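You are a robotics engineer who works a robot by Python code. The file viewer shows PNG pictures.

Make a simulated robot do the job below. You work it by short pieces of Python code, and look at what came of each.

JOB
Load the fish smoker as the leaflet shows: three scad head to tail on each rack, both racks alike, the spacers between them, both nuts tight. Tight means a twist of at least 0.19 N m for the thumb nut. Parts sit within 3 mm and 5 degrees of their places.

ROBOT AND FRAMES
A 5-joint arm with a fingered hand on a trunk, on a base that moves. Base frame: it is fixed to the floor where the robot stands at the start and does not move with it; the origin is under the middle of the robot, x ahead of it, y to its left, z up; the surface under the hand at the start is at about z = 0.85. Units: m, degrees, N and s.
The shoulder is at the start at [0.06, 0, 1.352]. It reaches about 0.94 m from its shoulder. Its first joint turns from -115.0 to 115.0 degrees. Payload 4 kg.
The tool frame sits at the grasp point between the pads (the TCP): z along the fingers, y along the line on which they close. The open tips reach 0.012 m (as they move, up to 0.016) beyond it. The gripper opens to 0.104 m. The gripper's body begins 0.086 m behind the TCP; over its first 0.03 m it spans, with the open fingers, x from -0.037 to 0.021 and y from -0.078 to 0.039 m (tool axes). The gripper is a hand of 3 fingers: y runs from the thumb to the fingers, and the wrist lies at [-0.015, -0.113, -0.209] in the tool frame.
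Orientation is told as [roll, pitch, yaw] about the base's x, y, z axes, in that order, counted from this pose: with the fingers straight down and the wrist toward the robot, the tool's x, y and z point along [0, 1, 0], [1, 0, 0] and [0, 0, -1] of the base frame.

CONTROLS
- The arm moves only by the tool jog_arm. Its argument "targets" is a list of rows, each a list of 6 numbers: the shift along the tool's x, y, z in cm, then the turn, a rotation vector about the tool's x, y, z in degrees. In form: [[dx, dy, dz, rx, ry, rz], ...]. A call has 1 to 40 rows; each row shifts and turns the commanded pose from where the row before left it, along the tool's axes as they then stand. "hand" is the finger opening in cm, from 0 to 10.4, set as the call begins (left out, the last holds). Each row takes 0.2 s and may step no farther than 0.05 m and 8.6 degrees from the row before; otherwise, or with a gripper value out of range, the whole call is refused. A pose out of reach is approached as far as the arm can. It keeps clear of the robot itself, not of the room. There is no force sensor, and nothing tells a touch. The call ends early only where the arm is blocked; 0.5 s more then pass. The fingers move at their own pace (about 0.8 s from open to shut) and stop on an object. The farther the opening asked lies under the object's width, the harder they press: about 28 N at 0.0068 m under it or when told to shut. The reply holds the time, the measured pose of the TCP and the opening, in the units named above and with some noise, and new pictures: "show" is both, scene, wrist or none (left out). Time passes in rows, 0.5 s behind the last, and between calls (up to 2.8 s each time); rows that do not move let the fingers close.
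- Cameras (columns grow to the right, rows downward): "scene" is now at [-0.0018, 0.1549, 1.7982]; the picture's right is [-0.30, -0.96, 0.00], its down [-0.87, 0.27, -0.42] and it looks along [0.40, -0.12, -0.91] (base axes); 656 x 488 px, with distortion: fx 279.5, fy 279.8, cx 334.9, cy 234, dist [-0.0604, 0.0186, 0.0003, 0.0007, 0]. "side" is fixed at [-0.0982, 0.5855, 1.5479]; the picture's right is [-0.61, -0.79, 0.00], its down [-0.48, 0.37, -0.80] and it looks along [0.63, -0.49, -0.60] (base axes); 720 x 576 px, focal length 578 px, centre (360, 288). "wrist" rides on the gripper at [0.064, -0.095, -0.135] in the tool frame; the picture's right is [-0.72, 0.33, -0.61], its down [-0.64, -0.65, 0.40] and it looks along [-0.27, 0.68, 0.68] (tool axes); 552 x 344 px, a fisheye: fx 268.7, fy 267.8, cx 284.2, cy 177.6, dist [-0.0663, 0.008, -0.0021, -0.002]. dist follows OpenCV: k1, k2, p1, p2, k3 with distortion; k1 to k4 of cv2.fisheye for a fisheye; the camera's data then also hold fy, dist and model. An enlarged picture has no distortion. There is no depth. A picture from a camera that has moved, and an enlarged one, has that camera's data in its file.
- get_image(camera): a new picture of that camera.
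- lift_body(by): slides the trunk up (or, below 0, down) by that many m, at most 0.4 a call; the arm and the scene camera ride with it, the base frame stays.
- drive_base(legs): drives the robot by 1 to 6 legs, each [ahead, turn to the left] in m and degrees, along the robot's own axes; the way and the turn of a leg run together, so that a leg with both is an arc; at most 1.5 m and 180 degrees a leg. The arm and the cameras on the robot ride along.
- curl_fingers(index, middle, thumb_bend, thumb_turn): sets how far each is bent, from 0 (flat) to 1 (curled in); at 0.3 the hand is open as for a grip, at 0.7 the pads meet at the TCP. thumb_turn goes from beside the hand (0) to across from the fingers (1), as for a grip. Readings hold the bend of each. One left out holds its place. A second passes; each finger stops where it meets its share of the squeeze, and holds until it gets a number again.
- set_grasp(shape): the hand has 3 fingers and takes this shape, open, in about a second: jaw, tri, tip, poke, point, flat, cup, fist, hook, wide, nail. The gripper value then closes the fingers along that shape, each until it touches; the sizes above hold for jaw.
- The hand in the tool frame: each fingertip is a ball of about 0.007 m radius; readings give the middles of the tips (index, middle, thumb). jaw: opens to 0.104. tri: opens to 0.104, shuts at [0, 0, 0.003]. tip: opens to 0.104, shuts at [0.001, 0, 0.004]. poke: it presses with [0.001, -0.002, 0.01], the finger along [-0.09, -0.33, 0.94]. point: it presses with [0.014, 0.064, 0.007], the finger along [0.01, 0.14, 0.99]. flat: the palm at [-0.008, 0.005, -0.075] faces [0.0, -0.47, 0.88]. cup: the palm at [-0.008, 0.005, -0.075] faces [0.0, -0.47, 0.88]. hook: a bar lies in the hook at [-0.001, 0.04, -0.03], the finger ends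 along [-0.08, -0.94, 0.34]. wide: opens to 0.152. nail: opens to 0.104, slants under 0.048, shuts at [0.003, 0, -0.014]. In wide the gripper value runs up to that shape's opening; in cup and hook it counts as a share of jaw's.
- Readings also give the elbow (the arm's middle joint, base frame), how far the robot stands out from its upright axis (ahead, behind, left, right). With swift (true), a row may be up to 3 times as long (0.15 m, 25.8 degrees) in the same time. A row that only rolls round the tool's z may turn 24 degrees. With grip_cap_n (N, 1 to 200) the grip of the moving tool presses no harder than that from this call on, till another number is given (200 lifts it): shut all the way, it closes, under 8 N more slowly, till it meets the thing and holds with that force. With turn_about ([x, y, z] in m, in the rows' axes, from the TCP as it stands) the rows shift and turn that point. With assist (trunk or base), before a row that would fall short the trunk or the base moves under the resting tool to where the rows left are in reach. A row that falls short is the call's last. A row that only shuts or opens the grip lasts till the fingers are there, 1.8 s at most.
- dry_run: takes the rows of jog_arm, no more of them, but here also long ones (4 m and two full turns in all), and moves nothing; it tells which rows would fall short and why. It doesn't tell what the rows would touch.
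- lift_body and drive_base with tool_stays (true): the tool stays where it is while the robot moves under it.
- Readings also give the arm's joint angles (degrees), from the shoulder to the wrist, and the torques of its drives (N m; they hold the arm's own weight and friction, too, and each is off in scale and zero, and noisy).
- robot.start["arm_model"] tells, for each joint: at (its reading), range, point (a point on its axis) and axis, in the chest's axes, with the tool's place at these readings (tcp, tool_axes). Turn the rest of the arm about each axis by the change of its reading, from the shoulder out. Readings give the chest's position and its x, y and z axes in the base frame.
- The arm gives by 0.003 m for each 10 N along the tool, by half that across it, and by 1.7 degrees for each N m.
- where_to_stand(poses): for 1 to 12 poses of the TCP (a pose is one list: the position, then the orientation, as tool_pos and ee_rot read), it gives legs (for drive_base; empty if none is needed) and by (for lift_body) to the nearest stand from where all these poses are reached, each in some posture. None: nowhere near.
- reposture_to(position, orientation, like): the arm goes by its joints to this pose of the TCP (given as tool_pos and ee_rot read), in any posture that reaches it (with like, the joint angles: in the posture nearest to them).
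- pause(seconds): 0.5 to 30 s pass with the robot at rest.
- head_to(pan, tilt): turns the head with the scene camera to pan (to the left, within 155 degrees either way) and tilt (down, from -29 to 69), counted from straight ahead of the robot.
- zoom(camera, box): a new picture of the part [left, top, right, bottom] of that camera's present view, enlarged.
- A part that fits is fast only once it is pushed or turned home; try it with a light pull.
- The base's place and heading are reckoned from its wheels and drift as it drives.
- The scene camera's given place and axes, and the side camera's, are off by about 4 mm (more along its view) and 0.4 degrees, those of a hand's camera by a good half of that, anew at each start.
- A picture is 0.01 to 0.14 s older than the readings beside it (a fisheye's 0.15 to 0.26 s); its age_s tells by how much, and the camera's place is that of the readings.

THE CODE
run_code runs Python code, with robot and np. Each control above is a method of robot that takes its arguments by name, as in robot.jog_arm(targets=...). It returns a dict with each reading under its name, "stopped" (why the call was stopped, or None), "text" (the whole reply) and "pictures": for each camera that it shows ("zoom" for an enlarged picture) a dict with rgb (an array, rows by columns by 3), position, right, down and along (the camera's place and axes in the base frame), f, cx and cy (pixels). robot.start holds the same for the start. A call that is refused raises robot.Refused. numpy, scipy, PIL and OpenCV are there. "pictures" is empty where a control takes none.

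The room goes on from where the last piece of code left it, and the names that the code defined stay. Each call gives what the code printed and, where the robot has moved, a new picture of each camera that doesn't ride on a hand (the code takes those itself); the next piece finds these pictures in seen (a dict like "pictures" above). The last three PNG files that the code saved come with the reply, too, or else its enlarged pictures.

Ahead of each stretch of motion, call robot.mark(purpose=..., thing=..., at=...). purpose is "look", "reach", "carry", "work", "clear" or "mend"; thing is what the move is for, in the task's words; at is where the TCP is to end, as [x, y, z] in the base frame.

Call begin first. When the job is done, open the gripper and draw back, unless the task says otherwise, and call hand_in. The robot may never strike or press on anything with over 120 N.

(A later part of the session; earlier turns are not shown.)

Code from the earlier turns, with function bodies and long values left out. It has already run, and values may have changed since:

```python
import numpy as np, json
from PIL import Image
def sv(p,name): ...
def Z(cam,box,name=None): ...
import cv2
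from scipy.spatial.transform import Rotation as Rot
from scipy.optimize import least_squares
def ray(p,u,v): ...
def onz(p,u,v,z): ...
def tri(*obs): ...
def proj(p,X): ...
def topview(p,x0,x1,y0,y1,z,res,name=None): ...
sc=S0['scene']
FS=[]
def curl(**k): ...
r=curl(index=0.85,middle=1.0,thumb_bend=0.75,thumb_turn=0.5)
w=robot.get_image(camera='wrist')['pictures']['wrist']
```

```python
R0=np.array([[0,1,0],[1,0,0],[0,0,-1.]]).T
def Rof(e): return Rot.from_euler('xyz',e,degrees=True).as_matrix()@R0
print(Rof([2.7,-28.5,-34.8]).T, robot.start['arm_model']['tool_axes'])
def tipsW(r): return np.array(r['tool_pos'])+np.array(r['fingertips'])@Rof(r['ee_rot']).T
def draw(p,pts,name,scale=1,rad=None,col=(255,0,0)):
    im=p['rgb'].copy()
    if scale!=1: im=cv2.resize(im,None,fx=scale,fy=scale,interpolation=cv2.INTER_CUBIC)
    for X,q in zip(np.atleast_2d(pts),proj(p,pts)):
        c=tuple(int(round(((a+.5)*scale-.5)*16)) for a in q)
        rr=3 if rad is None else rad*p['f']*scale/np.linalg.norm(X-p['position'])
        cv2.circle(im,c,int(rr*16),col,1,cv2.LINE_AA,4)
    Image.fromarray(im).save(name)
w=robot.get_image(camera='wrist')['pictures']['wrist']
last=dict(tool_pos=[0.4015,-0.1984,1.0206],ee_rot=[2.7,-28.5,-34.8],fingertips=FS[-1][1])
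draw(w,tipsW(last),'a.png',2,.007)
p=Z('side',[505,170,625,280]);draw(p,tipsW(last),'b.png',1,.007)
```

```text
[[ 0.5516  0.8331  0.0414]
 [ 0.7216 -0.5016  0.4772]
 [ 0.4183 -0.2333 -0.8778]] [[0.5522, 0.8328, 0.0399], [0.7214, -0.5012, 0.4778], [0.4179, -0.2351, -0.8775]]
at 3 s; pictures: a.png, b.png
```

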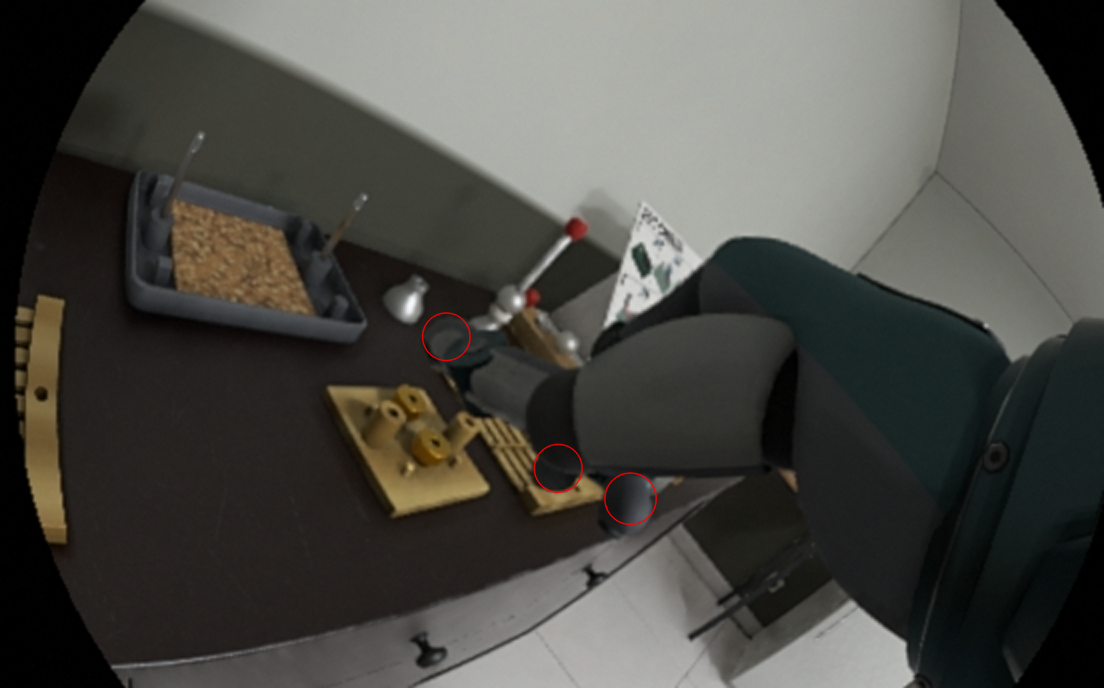

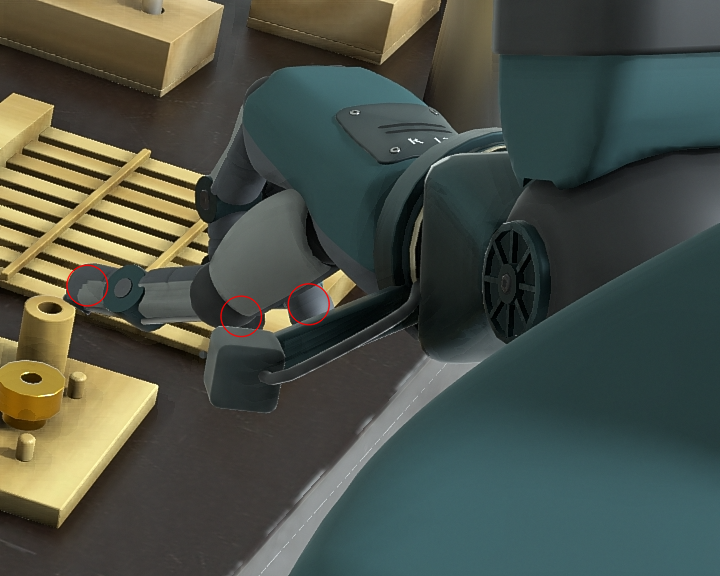

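```python
r=curl(index=0.75,middle=0.85,thumb_bend=0.75,thumb_turn=0.7)
w=robot.get_image(camera='wrist')['pictures']['wrist']
draw(w,tipsW(r),'a.png',2,.007)
p=Z('side',[505,170,625,280]);draw(p,tipsW(r),'b.png',1,.007)
print(r['time_s'])
```

```text
bend [0.75, 0.85, 0.8, 0.81] stopped None width 0.0147
   I [ 0.006  -0.0049 -0.0041] x,h,d mm [ 6.  -1.4 -6.2]
   M [-0.0106 -0.0136 -0.029 ] x,h,d mm [-10.6   6.6 -31.3]
   T [ 0.0358 -0.0001 -0.0039] x,h,d mm [35.8  2.3 -3.2]
3.8
at 4 s; pictures: scene, side, a.png, b.png
```

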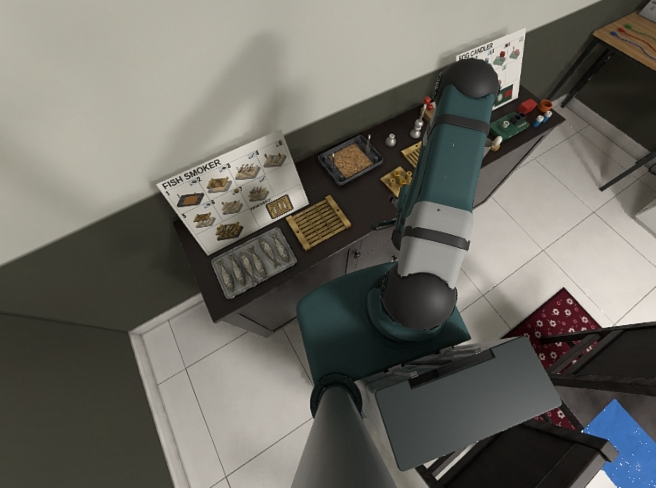

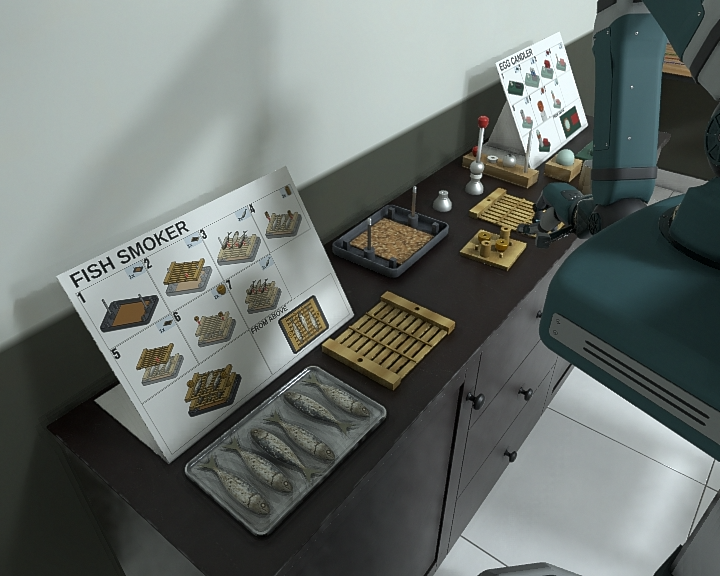

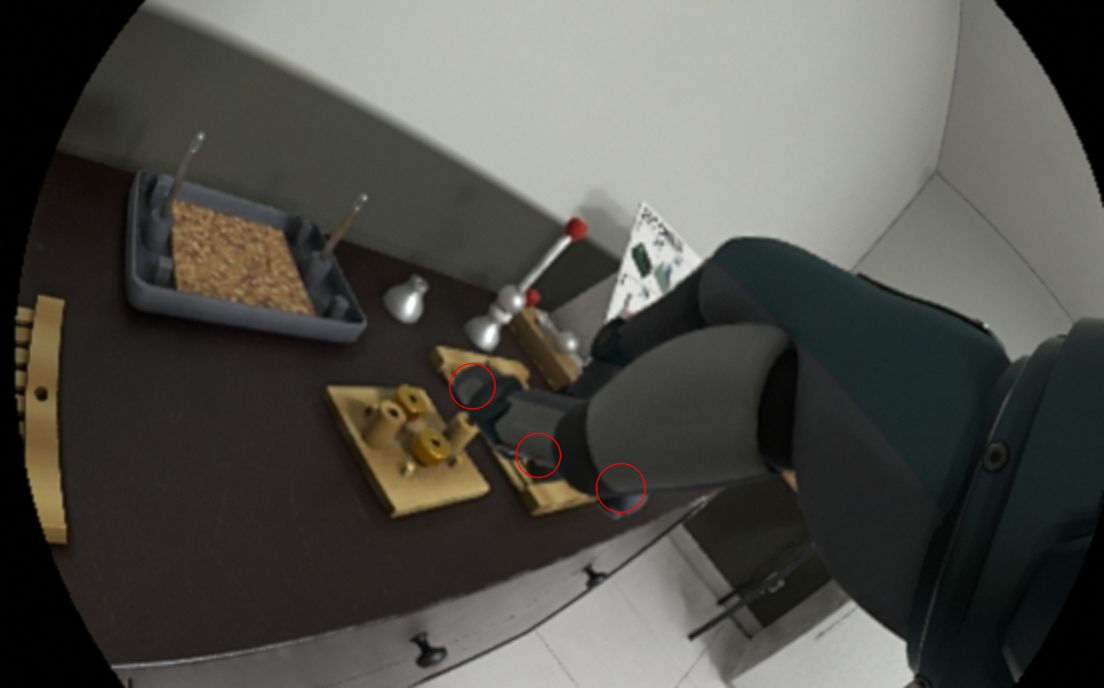

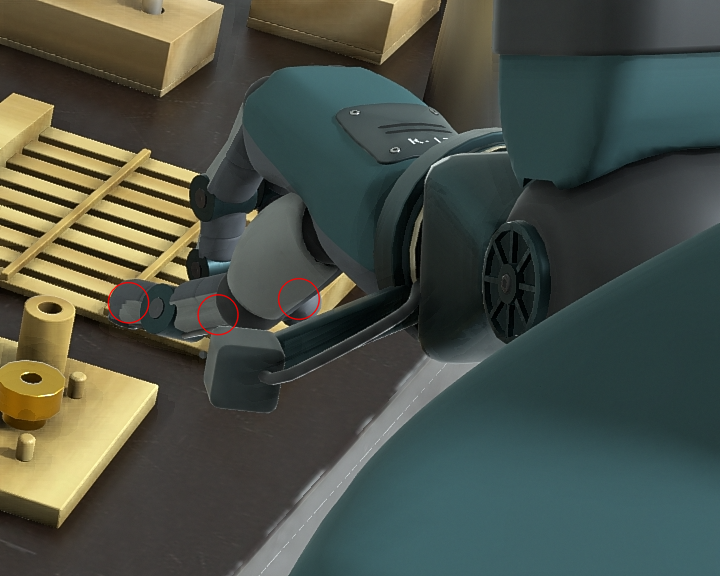

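```python
sd=robot.get_image(camera='side')['pictures']['side']
for z in (0.1,0.2,0.3): print(z,onz(sd,560,545,z),onz(sd,510,566,z),onz(sd,685,520,z),onz(sd,668,570,z))
print('cab foot',onz(sd,442,576,0),onz(sd,590,358,0))
for z in (1.1,1.15,1.2,1.25): print('chest',z,onz(sd,543,320,z),onz(sd,560,268,z),onz(sc,297,312,z),onz(sc,388,264,z))
Z('side',[480,480,720,576],'a.png')
r2_s=Z('side',[455,170,575,266],'b.png')
Z('scene',[270,190,450,330],'c.png');
```

```text
0.1 [ 0.2207 -0.3214  0.1   ] [ 0.2635 -0.1745  0.1   ] [ 0.0577 -0.6493  0.1   ] [ 0.0129 -0.4828  0.1   ]
0.2 [ 0.1987 -0.2588  0.2   ] [ 0.2385 -0.122   0.2   ] [ 0.047 -0.564  0.2  ] [ 0.0053 -0.409   0.2   ]
0.3 [ 0.1767 -0.1962  0.3   ] [ 0.2135 -0.0695  0.3   ] [ 0.0362 -0.4787  0.3   ] [-0.0024 -0.3352  0.3   ]
cab foot [ 0.3816 -0.0617  0.    ] [ 0.6402 -1.0975  0.    ]
chest 1.1 [0.189  0.0868 1.1   ] [ 0.2444 -0.0196  1.1   ] [0.1313 0.2109 1.1   ] [ 0.1804 -0.0475  1.1   ]
chest 1.15 [0.1569 0.1425 1.15  ] [0.2062 0.0479 1.15  ] [0.1217 0.2069 1.15  ] [ 0.1673 -0.033   1.15  ]
chest 1.2 [0.1249 0.1982 1.2   ] [0.1679 0.1155 1.2   ] [0.1122 0.2028 1.2   ] [ 0.1543 -0.0185  1.2   ]
chest 1.25 [0.0928 0.2538 1.25  ] [0.1297 0.183  1.25  ] [0.1027 0.1988 1.25  ] [ 0.1413 -0.004   1.25  ]
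at 4 s; pictures: a.png, b.png, c.png
```

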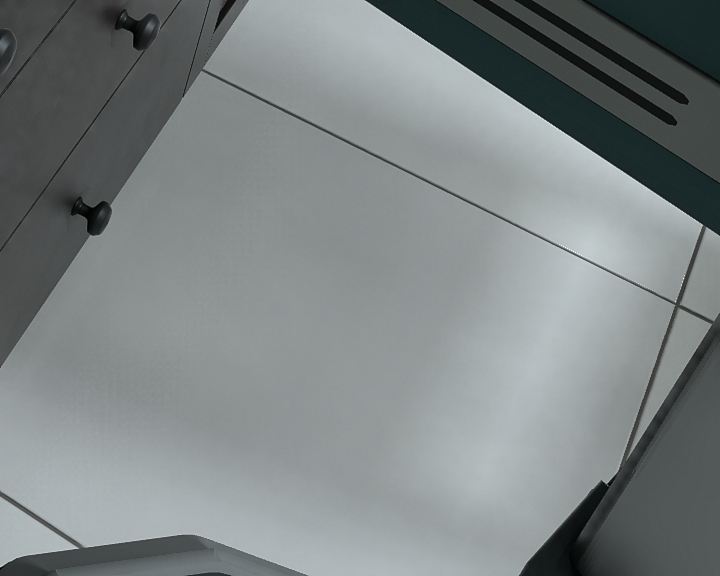

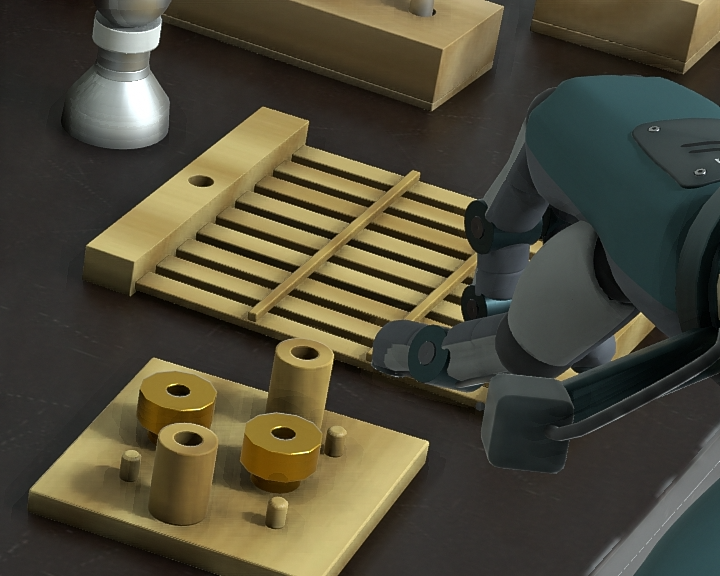

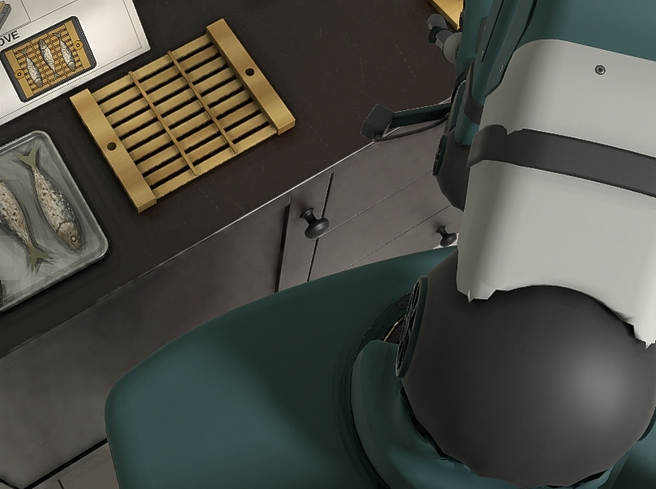

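```python
AM=robot.start['arm_model']
JI=[0,1,3,5,6]
q0=np.array(AM['at'])[JI]; JP=np.array(AM['point'])[JI]; JA=np.array(AM['axis'])[JI]; JA/=np.linalg.norm(JA,axis=1)[:,None]
QR=np.array(AM['range'])[JI]
def ortho(M):
    U,_,Vt=np.linalg.svd(M); return U@Vt
T0R=ortho(np.array(AM['tool_axes']).T); T0p=np.array(AM['tcp'])
def fk(q,chain=False):
    R=np.eye(3);t=np.zeros(3);pts=[]
    for i in range(5):
        pts.append(R@JP[i]+t)
        Ri=Rot.from_rotvec(JA[i]*np.radians(q[i]-q0[i])).as_matrix()
        t=t+R@(JP[i]-Ri@JP[i]); R=R@Ri
    return (R@T0p+t,R@T0R,np.array(pts)) if chain else (R@T0p+t,R@T0R)
aT=T0R.T@JA[4]; print('roll axis in tool',aT,'wrist in tool',T0R.T@(JP[3]-T0p),T0R.T@(JP[4]-T0p))
dT=aT.copy(); xT=np.array([1,0,0.])-dT*dT[0]; xT/=np.linalg.norm(xT); hT=np.cross(dT,xT)
TH=np.stack([xT,hT,dT],1)   # hand->tool
WH=TH.T@(T0R.T@(JP[3]-T0p)); print('wrist in hand',WH)
ST=dict(robot.start); ST.pop('pictures')
ST['fingertips']=FS[-1][1]
def chestT(): return np.array(ST['chest position']),ortho(np.array(ST['chest axes']).T)
def shoulder():
    c,Rc=chestT(); return c+Rc@np.array([.06,0,0])
def Rz(a): return Rot.from_euler('z',a,degrees=True).as_matrix()
def Ry(a): return Rot.from_euler('y',a,degrees=True).as_matrix()
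def hpose(P,psi,tilt=0.,loc=(0,0,0)):
    """tool pose with hand point loc (x,h,d) at P; psi = heading of h; tilt = outward lean of the roll axis"""
    P=np.array(P,float);S=shoulder();az=np.degrees(np.arctan2(P[1]-S[1],P[0]-S[0]))
    for _ in range(30):
        RH=Rz(az)@Ry(-tilt)@Rz(psi-az)@R0
        W=P+RH@(WH-np.array(loc)); az=np.degrees(np.arctan2(W[1]-S[1],W[0]-S[0]))
    return P-RH@np.array(loc),RH@TH.T
def hstate(p,R,loc=(0,0,0)):
    RH=R@TH;S=shoulder();W=p+RH@WH;az=np.degrees(np.arctan2(W[1]-S[1],W[0]-S[0]))
    a=Rz(-az)@RH[:,2]; tilt=np.degrees(np.arctan2(a[0],-a[2]))
    M=Ry(tilt)@Rz(-az)@RH@R0.T; roll=np.degrees(np.arctan2(M[1,0],M[0,0]))
    return p+RH@np.array(loc),az+roll,tilt,dict(az=az,roll=roll,lat=np.degrees(a[1]),reach=np.linalg.norm(W-S))
CMD=[np.array(ST['tool_pos']),None]
CMD[0],CMD[1]=T0p+np.array(ST['chest position']),T0R.copy()
print(hstate(*CMD))
def rows_of(poses,start=None):
    p,R=start or CMD;rows=[]
    for p2,R2 in poses:
        rows.append([*(100*R.T@(p2-p)),*Rot.from_matrix(R.T@R2).as_rotvec(degrees=True)]);p,R=p2,R2
    return [[float(round(x,4)) for x in r] for r in rows]
def plan(wps,loc=(0,0,0),v=0.04,w=7.5,blend=0.04,nmin=2,start=None):
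    """wps: list of (P,psi,tilt); one smooth path with rounded corners, eased at both ends"""
    P,psi,tilt,inf=hstate(*(start or CMD),loc)
    K=[np.r_[P,psi,tilt]]+[np.r_[a,b,c] for a,b,c in wps]
    D=[K[0]]
    for i in range(1,len(K)):
        if i<len(K)-1 and blend>0:
            l0=np.linalg.norm(K[i][:3]-K[i-1][:3]);l1=np.linalg.norm(K[i+1][:3]-K[i][:3])
            A=K[i]+(K[i-1]-K[i])*min(.45,blend/max(l0,1e-6));B=K[i]+(K[i+1]-K[i])*min(.45,blend/max(l1,1e-6))
            a=D[-1];D+=[a+(A-a)*t for t in np.linspace(0,1,30)[1:]]
            D+=[(1-t)**2*A+2*t*(1-t)*K[i]+t*t*B for t in np.linspace(0,1,20)[1:]]
        else:
            a=D[-1];D+=[a+(K[i]-a)*t for t in np.linspace(0,1,30)[1:]]
    D=np.array(D);PS=[hpose(k[:3],k[3],k[4],loc) for k in D]
    ds=[max(np.linalg.norm(PS[i+1][0]-PS[i][0])/v,np.linalg.norm(D[i+1,:3]-D[i,:3])/v,Rot.from_matrix(PS[i][1].T@PS[i+1][1]).magnitude()*57.3/w,1e-9) for i in range(len(D)-1)]
    s=np.r_[0,np.cumsum(ds)];L=s[-1]
    n=max(nmin,int(np.ceil(L)))
    while True:
        wt=np.minimum(1,np.minimum((np.arange(n)+1)/2.5,(n-np.arange(n))/3.))
        if L/wt.sum()<=1: break
        n+=1
    ss=np.cumsum(wt)/wt.sum()*L
    out=[]
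    for x in ss:
        k=np.array([np.interp(x,s,D[:,j]) for j in range(5)]);out.append(hpose(k[:3],k[3],k[4],loc))
    return out
def check(poses):
    inf=[hstate(*p)[3] for p in poses]
    print('n',len(poses),'reach %.3f..%.3f'%(min(i['reach'] for i in inf),max(i['reach'] for i in inf)),'roll',np.round([inf[0]['roll'],inf[-1]['roll']]),'az',np.round([inf[0]['az'],inf[-1]['az']]))
LOG=[]
def upd(r):
    for k in r:
        if k not in('pictures','text'): ST[k]=r[k]
    LOG.append(dict(ST))
def meas(): return np.array(ST['tool_pos']),Rof(ST['ee_rot'])
def run(poses,quiet=False,**kw):
    for i in range(0,len(poses),40):
        ch=poses[i:i+40]
        r=robot.jog_arm(targets=rows_of(ch),**kw);upd(r);CMD[0],CMD[1]=ch[-1]
        p,R=meas()
        if not quiet or r['stopped']: print('t',r['time_s'],'stopped',r['stopped'],'pos',p,'err mm',np.round(1000*(p-CMD[0]),1),'deg',np.round(Rot.from_matrix(R@CMD[1].T).as_rotvec(degrees=True),2),'q',np.array(r['joint angles'])[JI],'chest',r['chest position'])
        if r['stopped']: print(r['text']); break
    return r
def curl(**k):
    r=robot.curl_fingers(**k); upd(r); FS.append((r['bend'],r['fingertips'],k))
    print('bend',r['bend'],'stopped',r['stopped'],'xhd mm',np.round(1000*np.array(r['fingertips'])@TH,1).tolist())
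    return r
ps=plan([([0.30,0.0,1.01],14.5,0)]);check(ps)
print(robot.dry_run(targets=rows_of(ps))['text'])
```

```text
roll axis in tool [-0.      0.6018  0.7987] wrist in tool [-0.0152 -0.1134 -0.2092] [-0.0151 -0.0713 -0.1532]
wrist in hand [-0.0152  0.0353 -0.2353]
(array([ 0.4009, -0.1977,  1.0216]), np.float64(-35.02862584808684), np.float64(65.5876898849521), {'az': np.float64(-32.52561283441338), 'roll': np.float64(-2.5030130136734567), 'lat': np.float64(0.013960535764230795), 'reach': np.float64(0.2797143006712385)})
n 14 reach 0.241..0.298 roll [-3. 16.] az [-9. -1.]
would fall short: row 1, 2, 3, 4, 5, 6, 7, 8, 9, 10, 11, 12, 13, 14 (row 1: joint 3 at its end (1 is at the shoulder); short by 0.008 m and 24.0 degrees; another posture of the arm reaches the last pose; with assist the robot looks for a place from which the rows are in reach)
fingertips at the last pose, as now bent (base frame): [[0.297, 0.005, 1.016], [0.309, -0.008, 1.04], [0.294, 0.034, 1.013]]
at 4 s; pictures: scene, side
```

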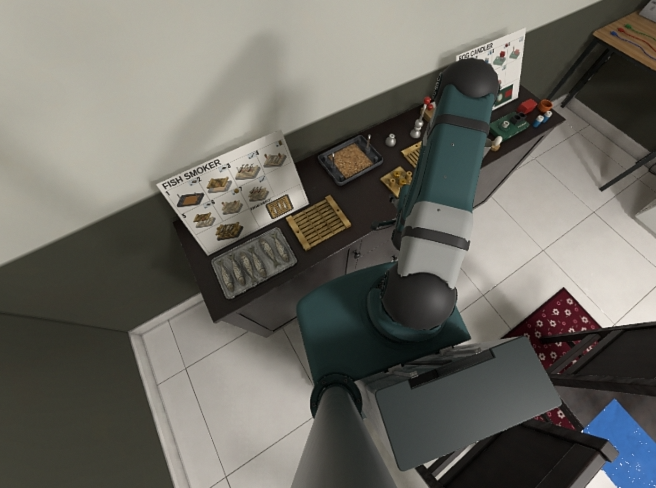

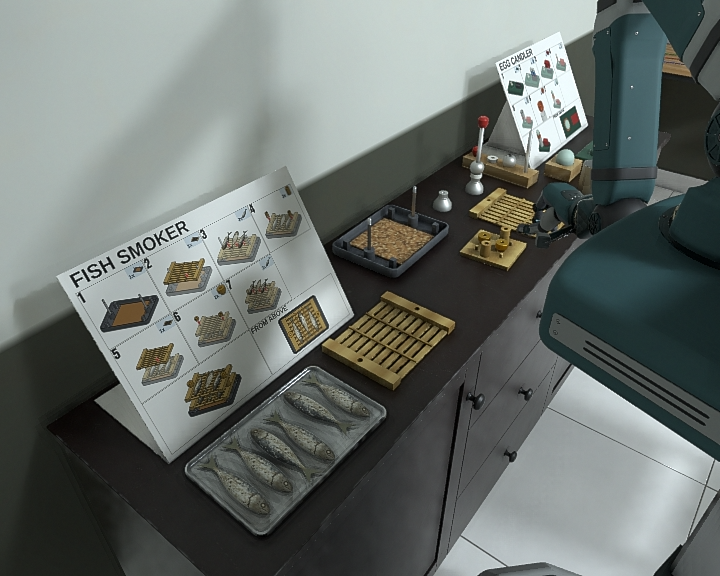

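```python
from scipy.optimize import brentq
def _Rz(a):
    c,s=np.cos(np.radians(a)),np.sin(np.radians(a)); return np.array([[c,-s,0],[s,c,0],[0,0,1.]])
def _Ry(a):
    c,s=np.cos(np.radians(a)),np.sin(np.radians(a)); return np.array([[c,0,s],[0,1,0],[-s,0,c]])
Rz,Ry=_Rz,_Ry
def hpose(P,psi,tilt=0.,loc=(0,0,0)):
    P=np.array(P,float);S=shoulder();az0=np.degrees(np.arctan2(P[1]-S[1],P[0]-S[0]));loc=np.array(loc,float)
    RHf=lambda az:Rz(az)@Ry(-tilt)@Rz(psi-az)@R0
    f=lambda az:(Rz(-az)@(P+RHf(az)@(WH-loc)-S))[1]
    az=brentq(f,az0-40,az0+40,xtol=1e-6);RH=RHf(az)
    return P-RH@loc,RH@TH.T
for e in (2,10,20,30,145,147):
    pts=fk([0,60,e,0,0],True)[2]; print(e,np.linalg.norm(pts[3]-pts[1]))
ps=plan([([0.31,0.0,1.01],14.5,0)]);check(ps)
print(robot.dry_run(targets=rows_of(ps))['text'])
```

```text
2 0.6950068333278505
10 0.6976871555667057
20 0.6962599291912857
30 0.6895362672689297
145 0.2803433773116522
147 0.2691649684754896
n 13 reach 0.244..0.307 roll [-1. 16.] az [-32.  -1.]
would fall short: row 2, 3, 4, 5, 6, 7, 12 (row 2: joint 3 at its end (1 is at the shoulder); short by 0.012 m and 4.0 degrees; another posture of the arm reaches the last pose; with assist the robot looks for a place from which the rows are in reach)
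fingertips at the last pose, as now bent (base frame): [[0.307, 0.006, 1.016], [0.319, -0.008, 1.04], [0.304, 0.035, 1.013]]
at 4 s; pictures: scene, side
```

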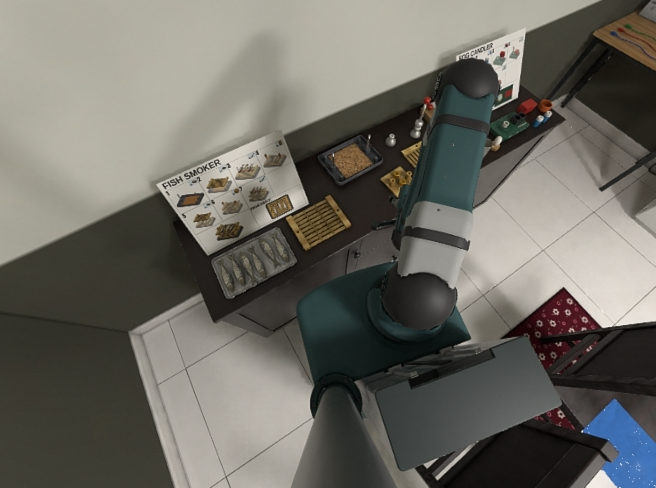

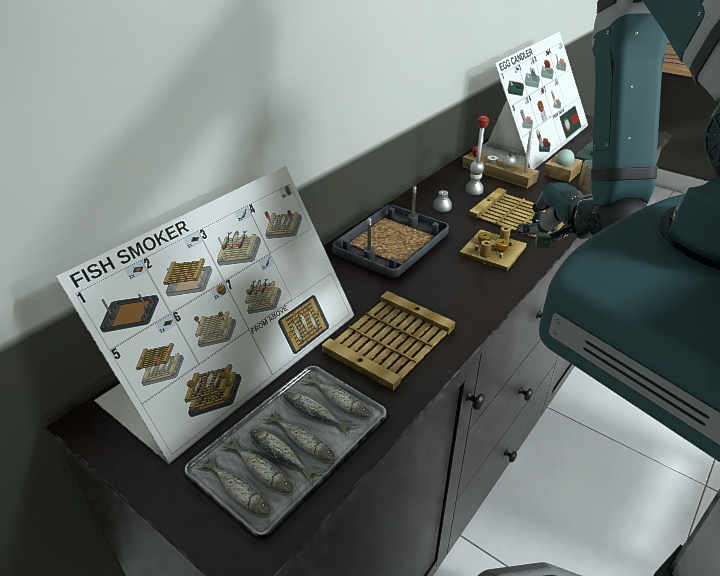

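```python
ps=plan([([0.41,-0.13,0.995],-12,35),([0.335,-0.04,1.0],14.5,0)]);check(ps)
t=robot.dry_run(targets=rows_of(ps))['text'];print(t)
```

```text
n 13 reach 0.276..0.337 roll [-1. 23.] az [-32.  -8.]
every row is in reach
fingertips at the last pose, as now bent (base frame): [[0.332, -0.035, 1.006], [0.344, -0.048, 1.03], [0.329, -0.005, 1.003]]
at 4 s; pictures: scene, side
```

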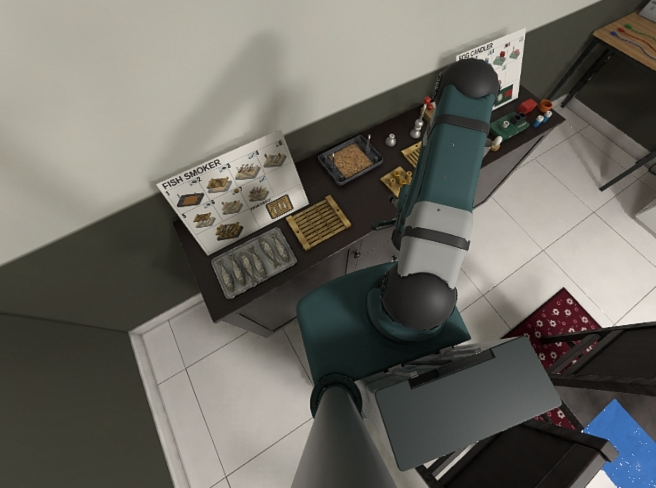

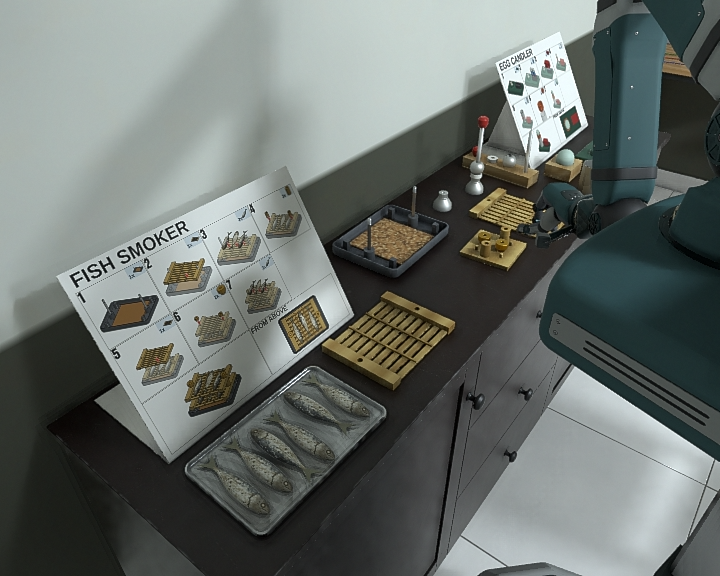

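```python
tray_s0=Z('side',[175,360,395,540]); tray_c0=Z('scene',[205,220,305,305])
w0=robot.get_image(camera='wrist')['pictures']['wrist']
robot.mark(purpose='reach',thing='lower rack',at=[0.335,-0.04,1.0])
r=run(ps)
def G(cam): return robot.get_image(camera=cam)['pictures'][cam]
w1=G('wrist');draw(w1,tipsW(ST),'a.png',2,.007)
def ZA(cam,X,half,name=None):
    """zoom around world point X, half = half width in m"""
    p=G(cam);c=proj(p,X)[0];H,W=p['rgb'].shape[:2]
    hw=max(half*p['f']/np.linalg.norm(np.array(X)-p['position']),W/14);hh=hw*H/W
    c=np.clip(c,[hw,hh],[W-hw,H-hh])
    return Z(cam,[int(round(c[0]-hw)),int(round(c[1]-hh)),int(round(c[0]+hw)),int(round(c[1]+hh))],name)
hs1=ZA('side',[0.345,-0.03,1.05],0.11);draw(hs1,tipsW(ST),'b.png',1,.007)
hc1=ZA('scene',[0.345,-0.03,1.05],0.13);draw(hc1,tipsW(ST),'c.png',1,.007)
print(r['text'])
```

```text
t 6.7 stopped None pos [ 0.3359 -0.0395  1.0001] err mm [0.9 0.5 0.1] deg [-0.03 -0.21  0.26] q [  8.3  40.5 134.6   4.7 -22.9] chest [0.0, 0.0001, 1.3521]
time_s: 6.7
tool_pos: [0.3359, -0.0395, 1.0001]
ee_rot: [-0.1, 36.8, 14.7]
width: 0.0152
shape: fingers
bend: [0.75, 0.85, 0.8, 0.81]
fingertips: [[0.0046, -0.0044, -0.0032], [-0.0106, -0.0136, -0.029], [0.0358, -0.0001, -0.0039]]
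joint angles: [8.3, 40.5, 0.0, 134.6, 0.0, 4.7, -22.9]
joint torques: [1.32, -14.69, -0.12, -2.99, 0.19, -0.15, -0.09]
elbow: [0.3071, -0.0359, 1.5871]
joints allow a turn about the tool's z of: [0.0, 0.0]
trunk travel left (down, up): [-0.865, 0.125]
robot x, y, heading: [-0.0003, -0.0026, 0.1]
stands out: [0.425, 0.286, 0.326, 0.326]
chest position: [0.0, 0.0001, 1.3521]
chest axes: [[1.0, 0.0, 0.0], [0.0, 1.0, -0.0002], [0.0, 0.0002, 1.0]]
head pan, tilt: [-17.2, 65.3]
at 7 s; pictures: scene, side, a.png, b.png, c.png
```

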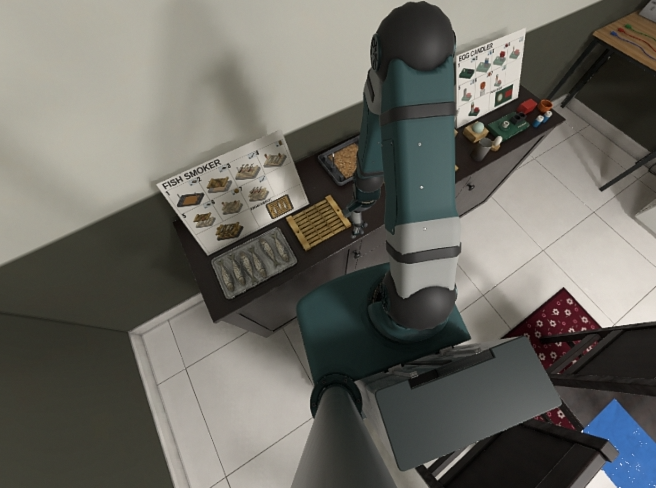

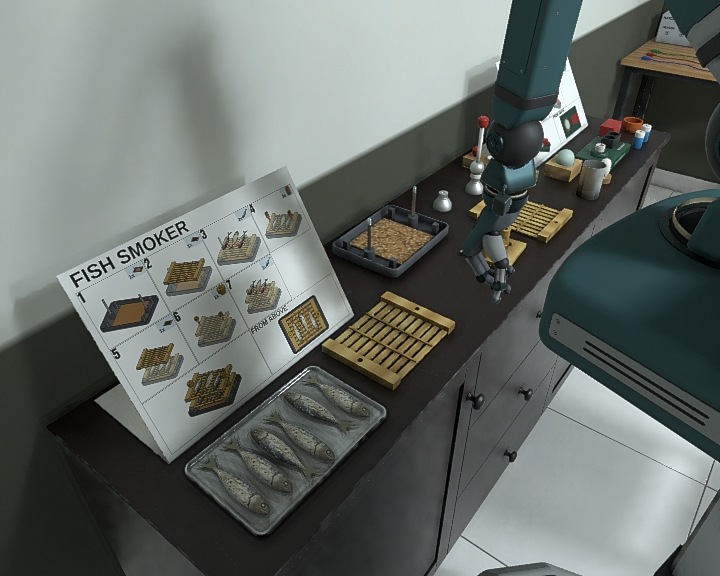

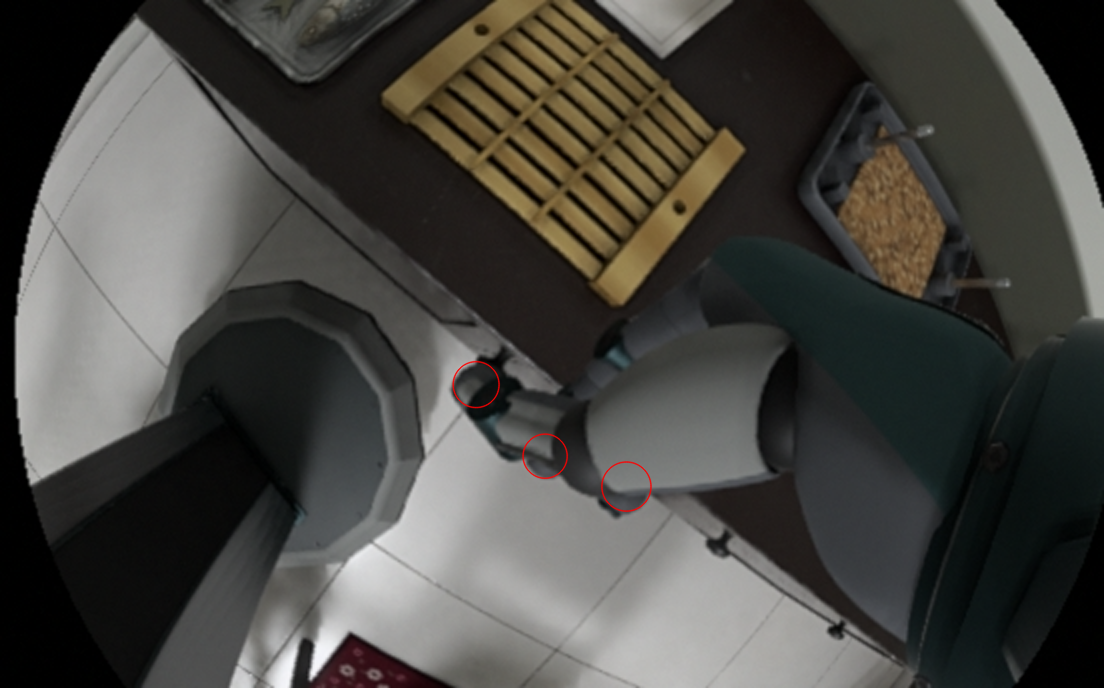

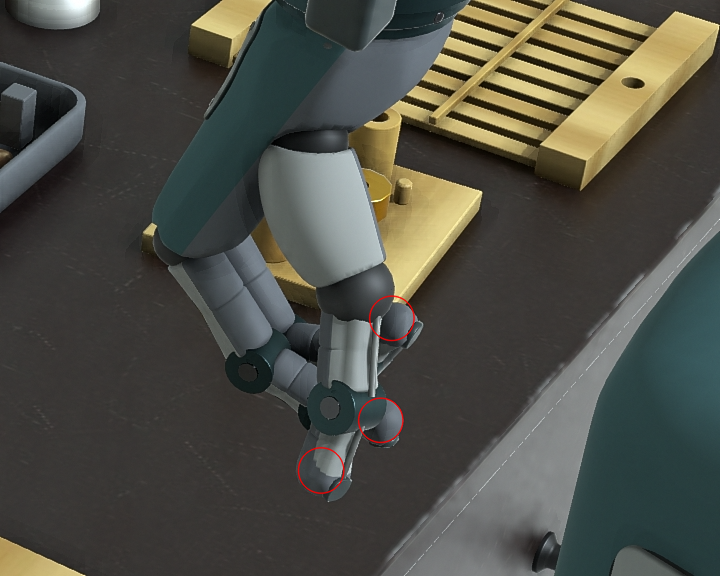

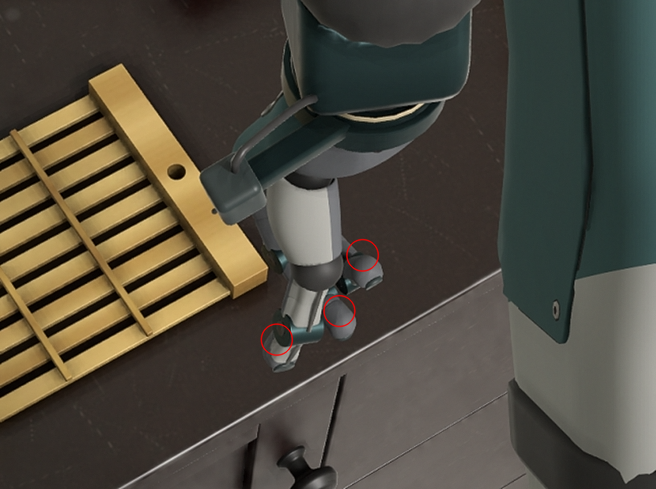

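```python
pts=[(225,290),(299,282),(368,315),(412,378),(424,458),(395,524),(340,562),(178,340),(162,410)]
for z in (0.1,0.15,0.2,0.25):
    P=np.array([onz(w1,(u-.5)/2,(v-.5)/2,z) for u,v in pts])[:,:2]
    f=least_squares(lambda c:np.linalg.norm(P-c[:2],axis=1)-c[2],[0,0,.3]);print(z,f.x,np.round(P.T,3))
print('cab foot',[onz(w1,u/2,v/2,0) for u,v in [(295,198),(420,305),(672,510),(800,607)]])
U=np.array([np.cos(np.radians(14.5)),np.sin(np.radians(14.5)),0]);V=np.array([-U[1],U[0],0])
print([round(onz(w1,u/2,v/2,0)@U,3) for u,v in [(295,198),(420,305),(672,510),(800,607)]])
print('knob',tri((hs1,543,553),(hc1,315,485)), )
im=topview(w1,-1.2,0.6,-1.2,1.2,0.0,0.0022).copy()
for x in np.arange(-1,.51,.25):
    rr=int((0.6-x)/.0022); cv2.line(im,(0,rr),(im.shape[1],rr),(255,255,0),1); cv2.putText(im,f'x={x}',(2,rr-2),0,.5,(255,0,0))
for y in np.arange(-1,1.01,.25):
    c=int((1.2-y)/.0022); cv2.line(im,(c,0),(c,im.shape[0]),(255,255,0),1); cv2.putText(im,f'y={y}',(c+2,12),0,.5,(255,0,0))
Image.fromarray(im).save('a.png')
hs2=ZA('side',[0.345,-0.02,1.02],0.05,'b.png')
hc2=ZA('scene',[0.345,-0.02,1.02],0.05,'c.png')
```

```text
0.1 [-0.0318 -0.0022  0.3063] [[ 0.034  0.18   0.262  0.263  0.184  0.043 -0.119 -0.122 -0.252]
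 [ 0.305  0.216  0.077 -0.076 -0.222 -0.3   -0.298  0.292  0.202]]
0.15 [-0.0151 -0.0009  0.2919] [[ 0.048  0.187  0.264  0.265  0.191  0.056 -0.098 -0.101 -0.225]
 [ 0.291  0.207  0.075 -0.072 -0.21  -0.284 -0.283  0.279  0.194]]
0.2 [0.0016 0.0003 0.2775] [[ 0.061  0.194  0.267  0.268  0.197  0.069 -0.077 -0.08  -0.198]
 [ 0.278  0.198  0.072 -0.067 -0.199 -0.269 -0.268  0.267  0.185]]
0.25 [0.0183 0.0015 0.2631] [[ 0.075  0.2    0.27   0.271  0.204  0.082 -0.056 -0.059 -0.171]
 [ 0.265  0.189  0.07  -0.062 -0.187 -0.254 -0.252  0.254  0.177]]
cab foot [array([0.2566, 0.4004, 0.    ]), array([0.3623, 0.0318, 0.    ]), array([ 0.5751, -0.7527,  0.    ]), array([ 0.7623, -1.4557,  0.    ])]
[np.float64(0.349), np.float64(0.359), np.float64(0.368), np.float64(0.374)]
knob (array([0.2463, 0.007 , 1.0323]), np.float64(0.002205893025444459))
at 7 s; pictures: a.png, b.png, c.png
```

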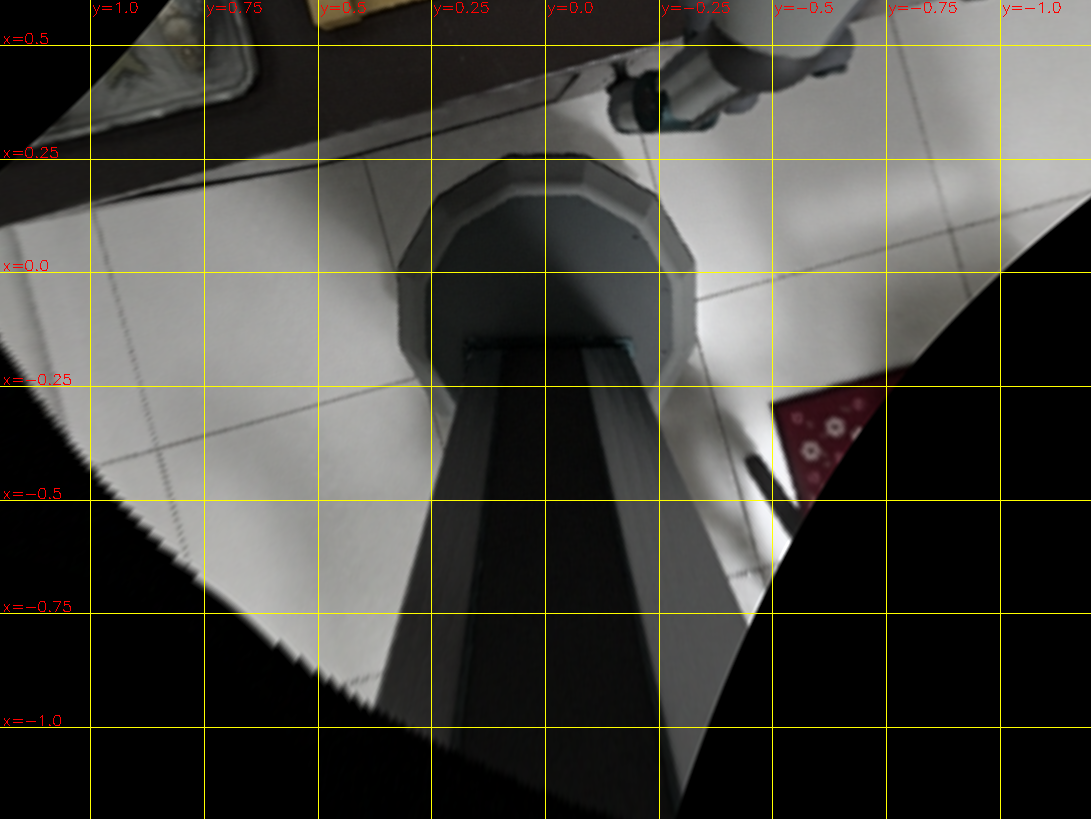

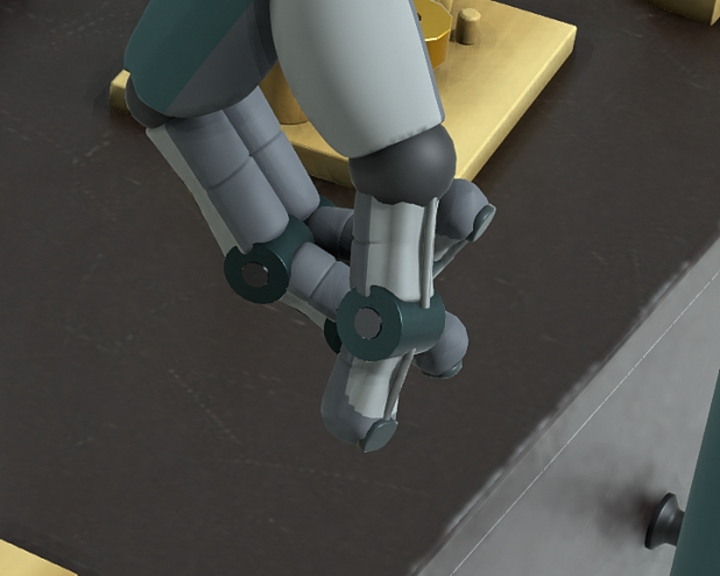

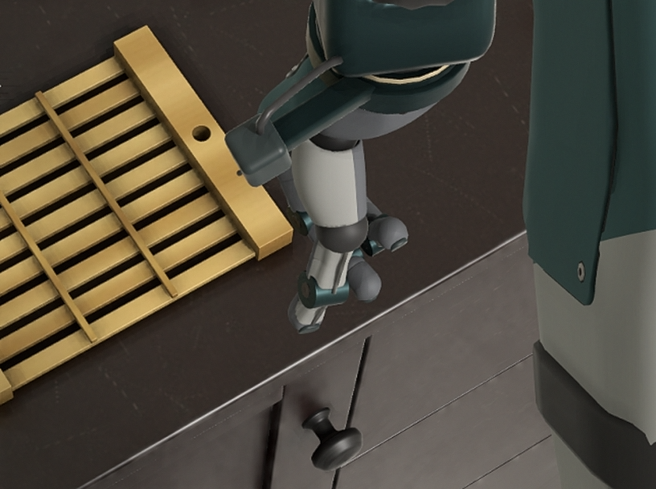

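```python
def onplane(p,u,v,n,c):
    o,d=ray(p,u,v);n=np.array(n);return o+d*(c-n@o)/(n@d)
for uv in [(477,401),(526,394),(511,456)]:
    X=onplane(sd,*uv,U,0.327);print('knob',X@U,X@V,X[2])
for uv in [(468,395),(520,390),(505,453)]:
    X=onplane(sd,*uv,U,0.352);print('knob root',X@U,X@V,X[2])
p,R=meas();RH=R@TH
def inhand(pic,u,v,x): return 1000*RH.T@(onplane(pic,u,v,RH[:,0],RH[:,0]@p+x)-p)
print('tips',1000*np.array(ST['fingertips'])@TH)
print('index tip',inhand(hs2,437,343,.0046),'PIP',inhand(hs2,255,274,.014),'DIP',inhand(hs2,349,331,.013),'MCP',inhand(hs2,155,100,.006),'nail',inhand(hs2,450,374,.005))
print('thumb tip',inhand(hs2,352,412,.0358),'nail',inhand(hs2,365,450,.036))
for n,a,b in [('thumb MCP',(402,162),(341,230)),('thumb IP',(390,320),(327,290)),('thumb tip',(352,412),(304,314)),('nail',(377,435),(308,327)),('index tip',(437,343),(364,284)),('mid tip',(462,208),(391,233))]:
    X,e=tri((hs2,*a),(hc2,*b));print(n,1000*RH.T@(X-p),e)
```

```text
knob 0.32699999999999996 -0.11308548396033812 0.742814292576898
knob 0.327 -0.41752971789685756 0.5008999485297096
knob 0.32700000000000007 -0.4223571392539578 0.25550635095423213
knob root 0.352 -0.12697811706538548 0.7302130970377835
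knob root 0.3519999999999999 -0.4476355536376297 0.4730254596471777
knob root 0.3519999999999999 -0.44858829336519246 0.22072826380922894
tips [[  4.5999  -1.5884  -5.2037]
 [-10.6006   6.5901 -31.3451]
 [ 35.7999   2.2671  -3.1756]]
index tip [ 4.6    -1.7772 -4.3808] PIP [ 14.      39.5192 -10.3888] DIP [13.     15.6755 -4.6842] MCP [  6.      73.3474 -39.4889] nail [ 5.     -6.2304  2.0108]
thumb tip [35.8     2.8298 -1.9729] nail [36.     -1.7355  6.3339]
thumb MCP [ 19.2381   5.3318 -56.6882] 0.0028209724914305193
thumb IP [ 29.8136  -3.0808 -24.1628] 0.003455485860136822
thumb tip [38.7414 -1.1343 -3.8695] 0.0028220521307558374
nail [40.0967 -7.4601 -1.8577] 0.0021138957634519533
index tip [ 8.5786 -5.1368 -7.1015] 0.0019202209251981202
mid tip [ -6.9684   0.6414 -32.4885] 0.002048721425824152
at 7 s; pictures: none, as the robot has not moved
```

```python
robot.mark(purpose='reach',thing='lower rack (stand from which tray, racks and pan are all in reach)',at=[0.42,-0.22,1.0])
r=robot.drive_base(legs=[[0,-72],[0.16,0],[0.048,72]]);upd(r);print(r['text'])
if not r['stopped']:
    r=robot.lift_body(by=-0.13,tool_stays=True);upd(r);print(r['text'])
w2=G('wrist');draw(w2,tipsW(ST),'a.png',2,.007)
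```

```text
time_s: 14.2
tool_pos: [0.4223, -0.2257, 1.0005]
ee_rot: [0.0, 36.9, 13.2]
width: 0.0152
shape: fingers
bend: [0.75, 0.85, 0.8, 0.81]
fingertips: [[0.0046, -0.0044, -0.0032], [-0.0106, -0.0136, -0.029], [0.0358, -0.0001, -0.0039]]
joint angles: [8.2, 40.7, 0.0, 134.4, 0.0, 5.0, -22.7]
joint torques: [1.2, -14.66, 0.03, -2.64, 0.19, -0.2, -0.11]
elbow: [0.3966, -0.2192, 1.5866]
trunk travel left (down, up): [-0.865, 0.125]
robot x, y, heading: [0.0882, -0.1788, -1.3]
stands out: [0.425, 0.286, 0.326, 0.326]
chest position: [0.0873, -0.1781, 1.3526]
chest axes: [[0.9998, -0.0212, 0.0002], [0.0212, 0.9998, 0.0], [-0.0002, 0.0001, 1.0]]
head pan, tilt: [-17.2, 65.3]
time_s: 16.7
tool_pos: [0.4215, -0.2266, 1.0011]
ee_rot: [0.0, 37.0, 13.4]
width: 0.0152
shape: fingers
bend: [0.75, 0.85, 0.8, 0.81]
fingertips: [[0.0046, -0.0044, -0.0032], [-0.0106, -0.0136, -0.029], [0.0358, -0.0001, -0.0039]]
joint angles: [8.1, 15.9, 0.0, 138.2, 0.0, 25.9, -22.7]
joint torques: [0.83, -10.62, -0.02, -5.66, 0.16, -0.2, -0.08]
elbow: [0.2762, -0.2008, 1.5426]
trunk travel left (down, up): [-0.735, 0.255]
robot x, y, heading: [0.0882, -0.1788, -1.4]
stands out: [0.425, 0.286, 0.326, 0.326]
chest position: [0.0879, -0.1786, 1.2239]
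chest axes: [[0.9997, -0.0225, 0.0001], [0.0225, 0.9997, -0.0001], [-0.0001, 0.0001, 1.0]]
head pan, tilt: [-17.2, 65.3]
at 17 s; pictures: scene, side, a.png
```

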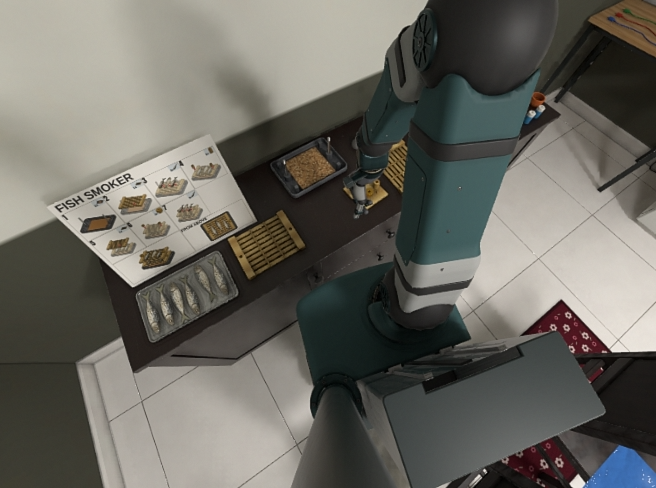

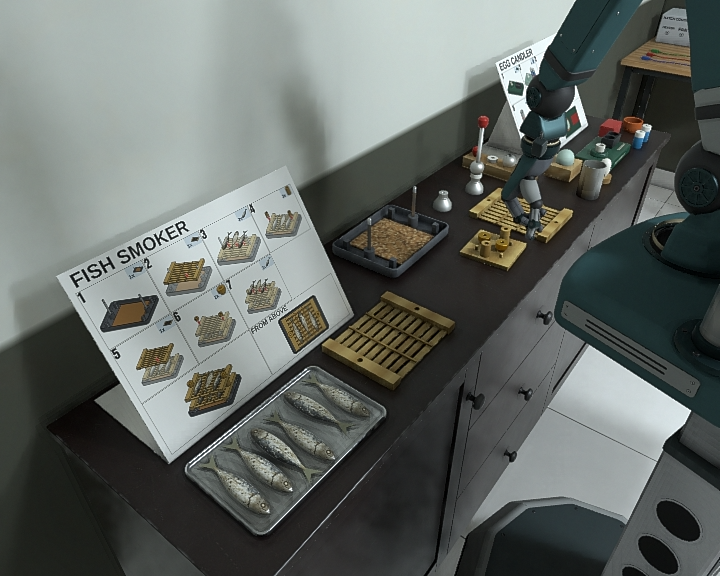

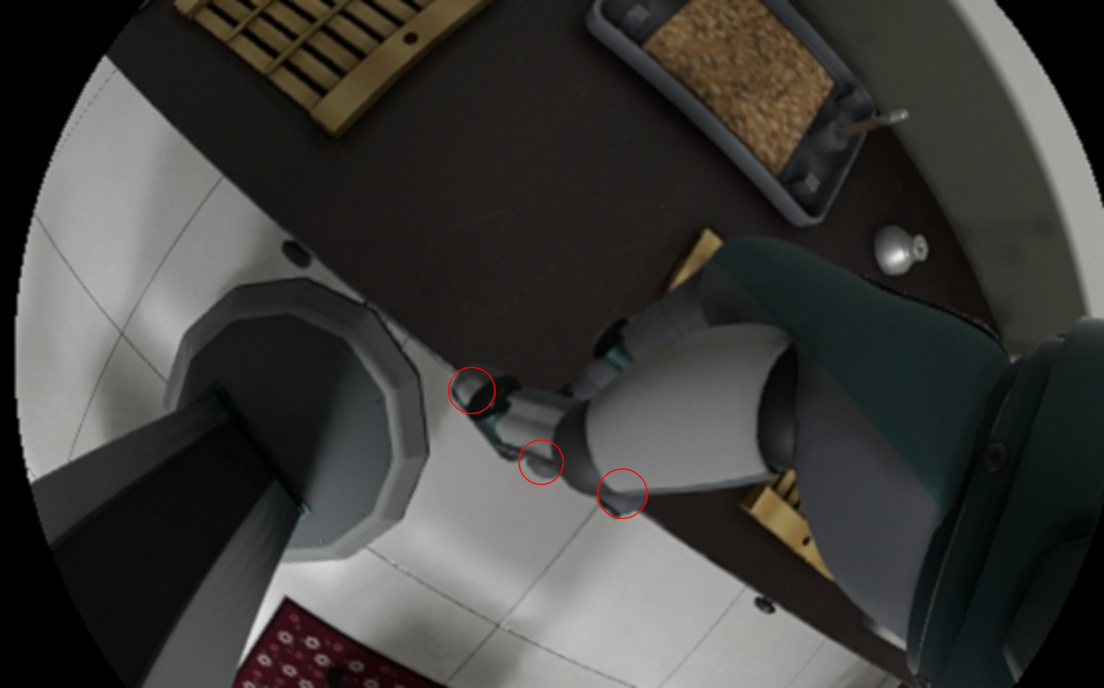

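```python
def camR(p): return ortho(np.stack([p['right'],p['down'],p['along']],1))
for w,(tp,er) in [(w0,([0.4015,-0.1984,1.0206],[2.7,-28.5,-34.8])),(w1,([0.3359,-0.0395,1.0001],[-0.1,36.8,14.7])),(w2,(ST['tool_pos'],ST['ee_rot']))]:
    R=Rof(er);print(1000*R.T@(w['position']-np.array(tp)),Rot.from_matrix(R.T@camR(w)).as_rotvec(degrees=True))
print([ (G('wrist')['position'],G('wrist')['along']) for i in range(2)])
c,Rc=chestT();pf,Rf=fk(np.array(ST['joint angles'])[JI]);print('fk',c+Rc@pf,ST['tool_pos'],Rot.from_matrix(Rc@Rf@Rof(ST['ee_rot']).T).as_rotvec(degrees=True))
r1_c2=ZA('scene',[0.477,0.073,0.86],0.14,'a.png')
pan_c2=ZA('scene',[0.72,-0.137,0.89],0.15,'b.png')
hs3=ZA('side',[0.425,-0.21,1.02],0.05)
hc3=ZA('scene',[0.425,-0.21,1.02],0.05,'c.png')
```

```text
[  64.0387  -95.56   -135.9542] [-38.9235  47.9891 134.3472]
[  64.1659  -95.3589 -134.2118] [-38.785   47.9632 134.5582]
[  64.1348  -92.9647 -134.9207] [-38.7786  47.8858 134.5091]
[(array([ 0.4134, -0.1626,  1.1648]), array([ 0.1948, -0.2296, -0.9536])), (array([ 0.4134, -0.1626,  1.1648]), array([ 0.1948, -0.2296, -0.9536]))]
fk [ 0.4232 -0.2252  1.0022] [0.4215, -0.2266, 1.0011] [-0.0062 -0.0046 -0.0874]
at 17 s; pictures: a.png, b.png, c.png
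```

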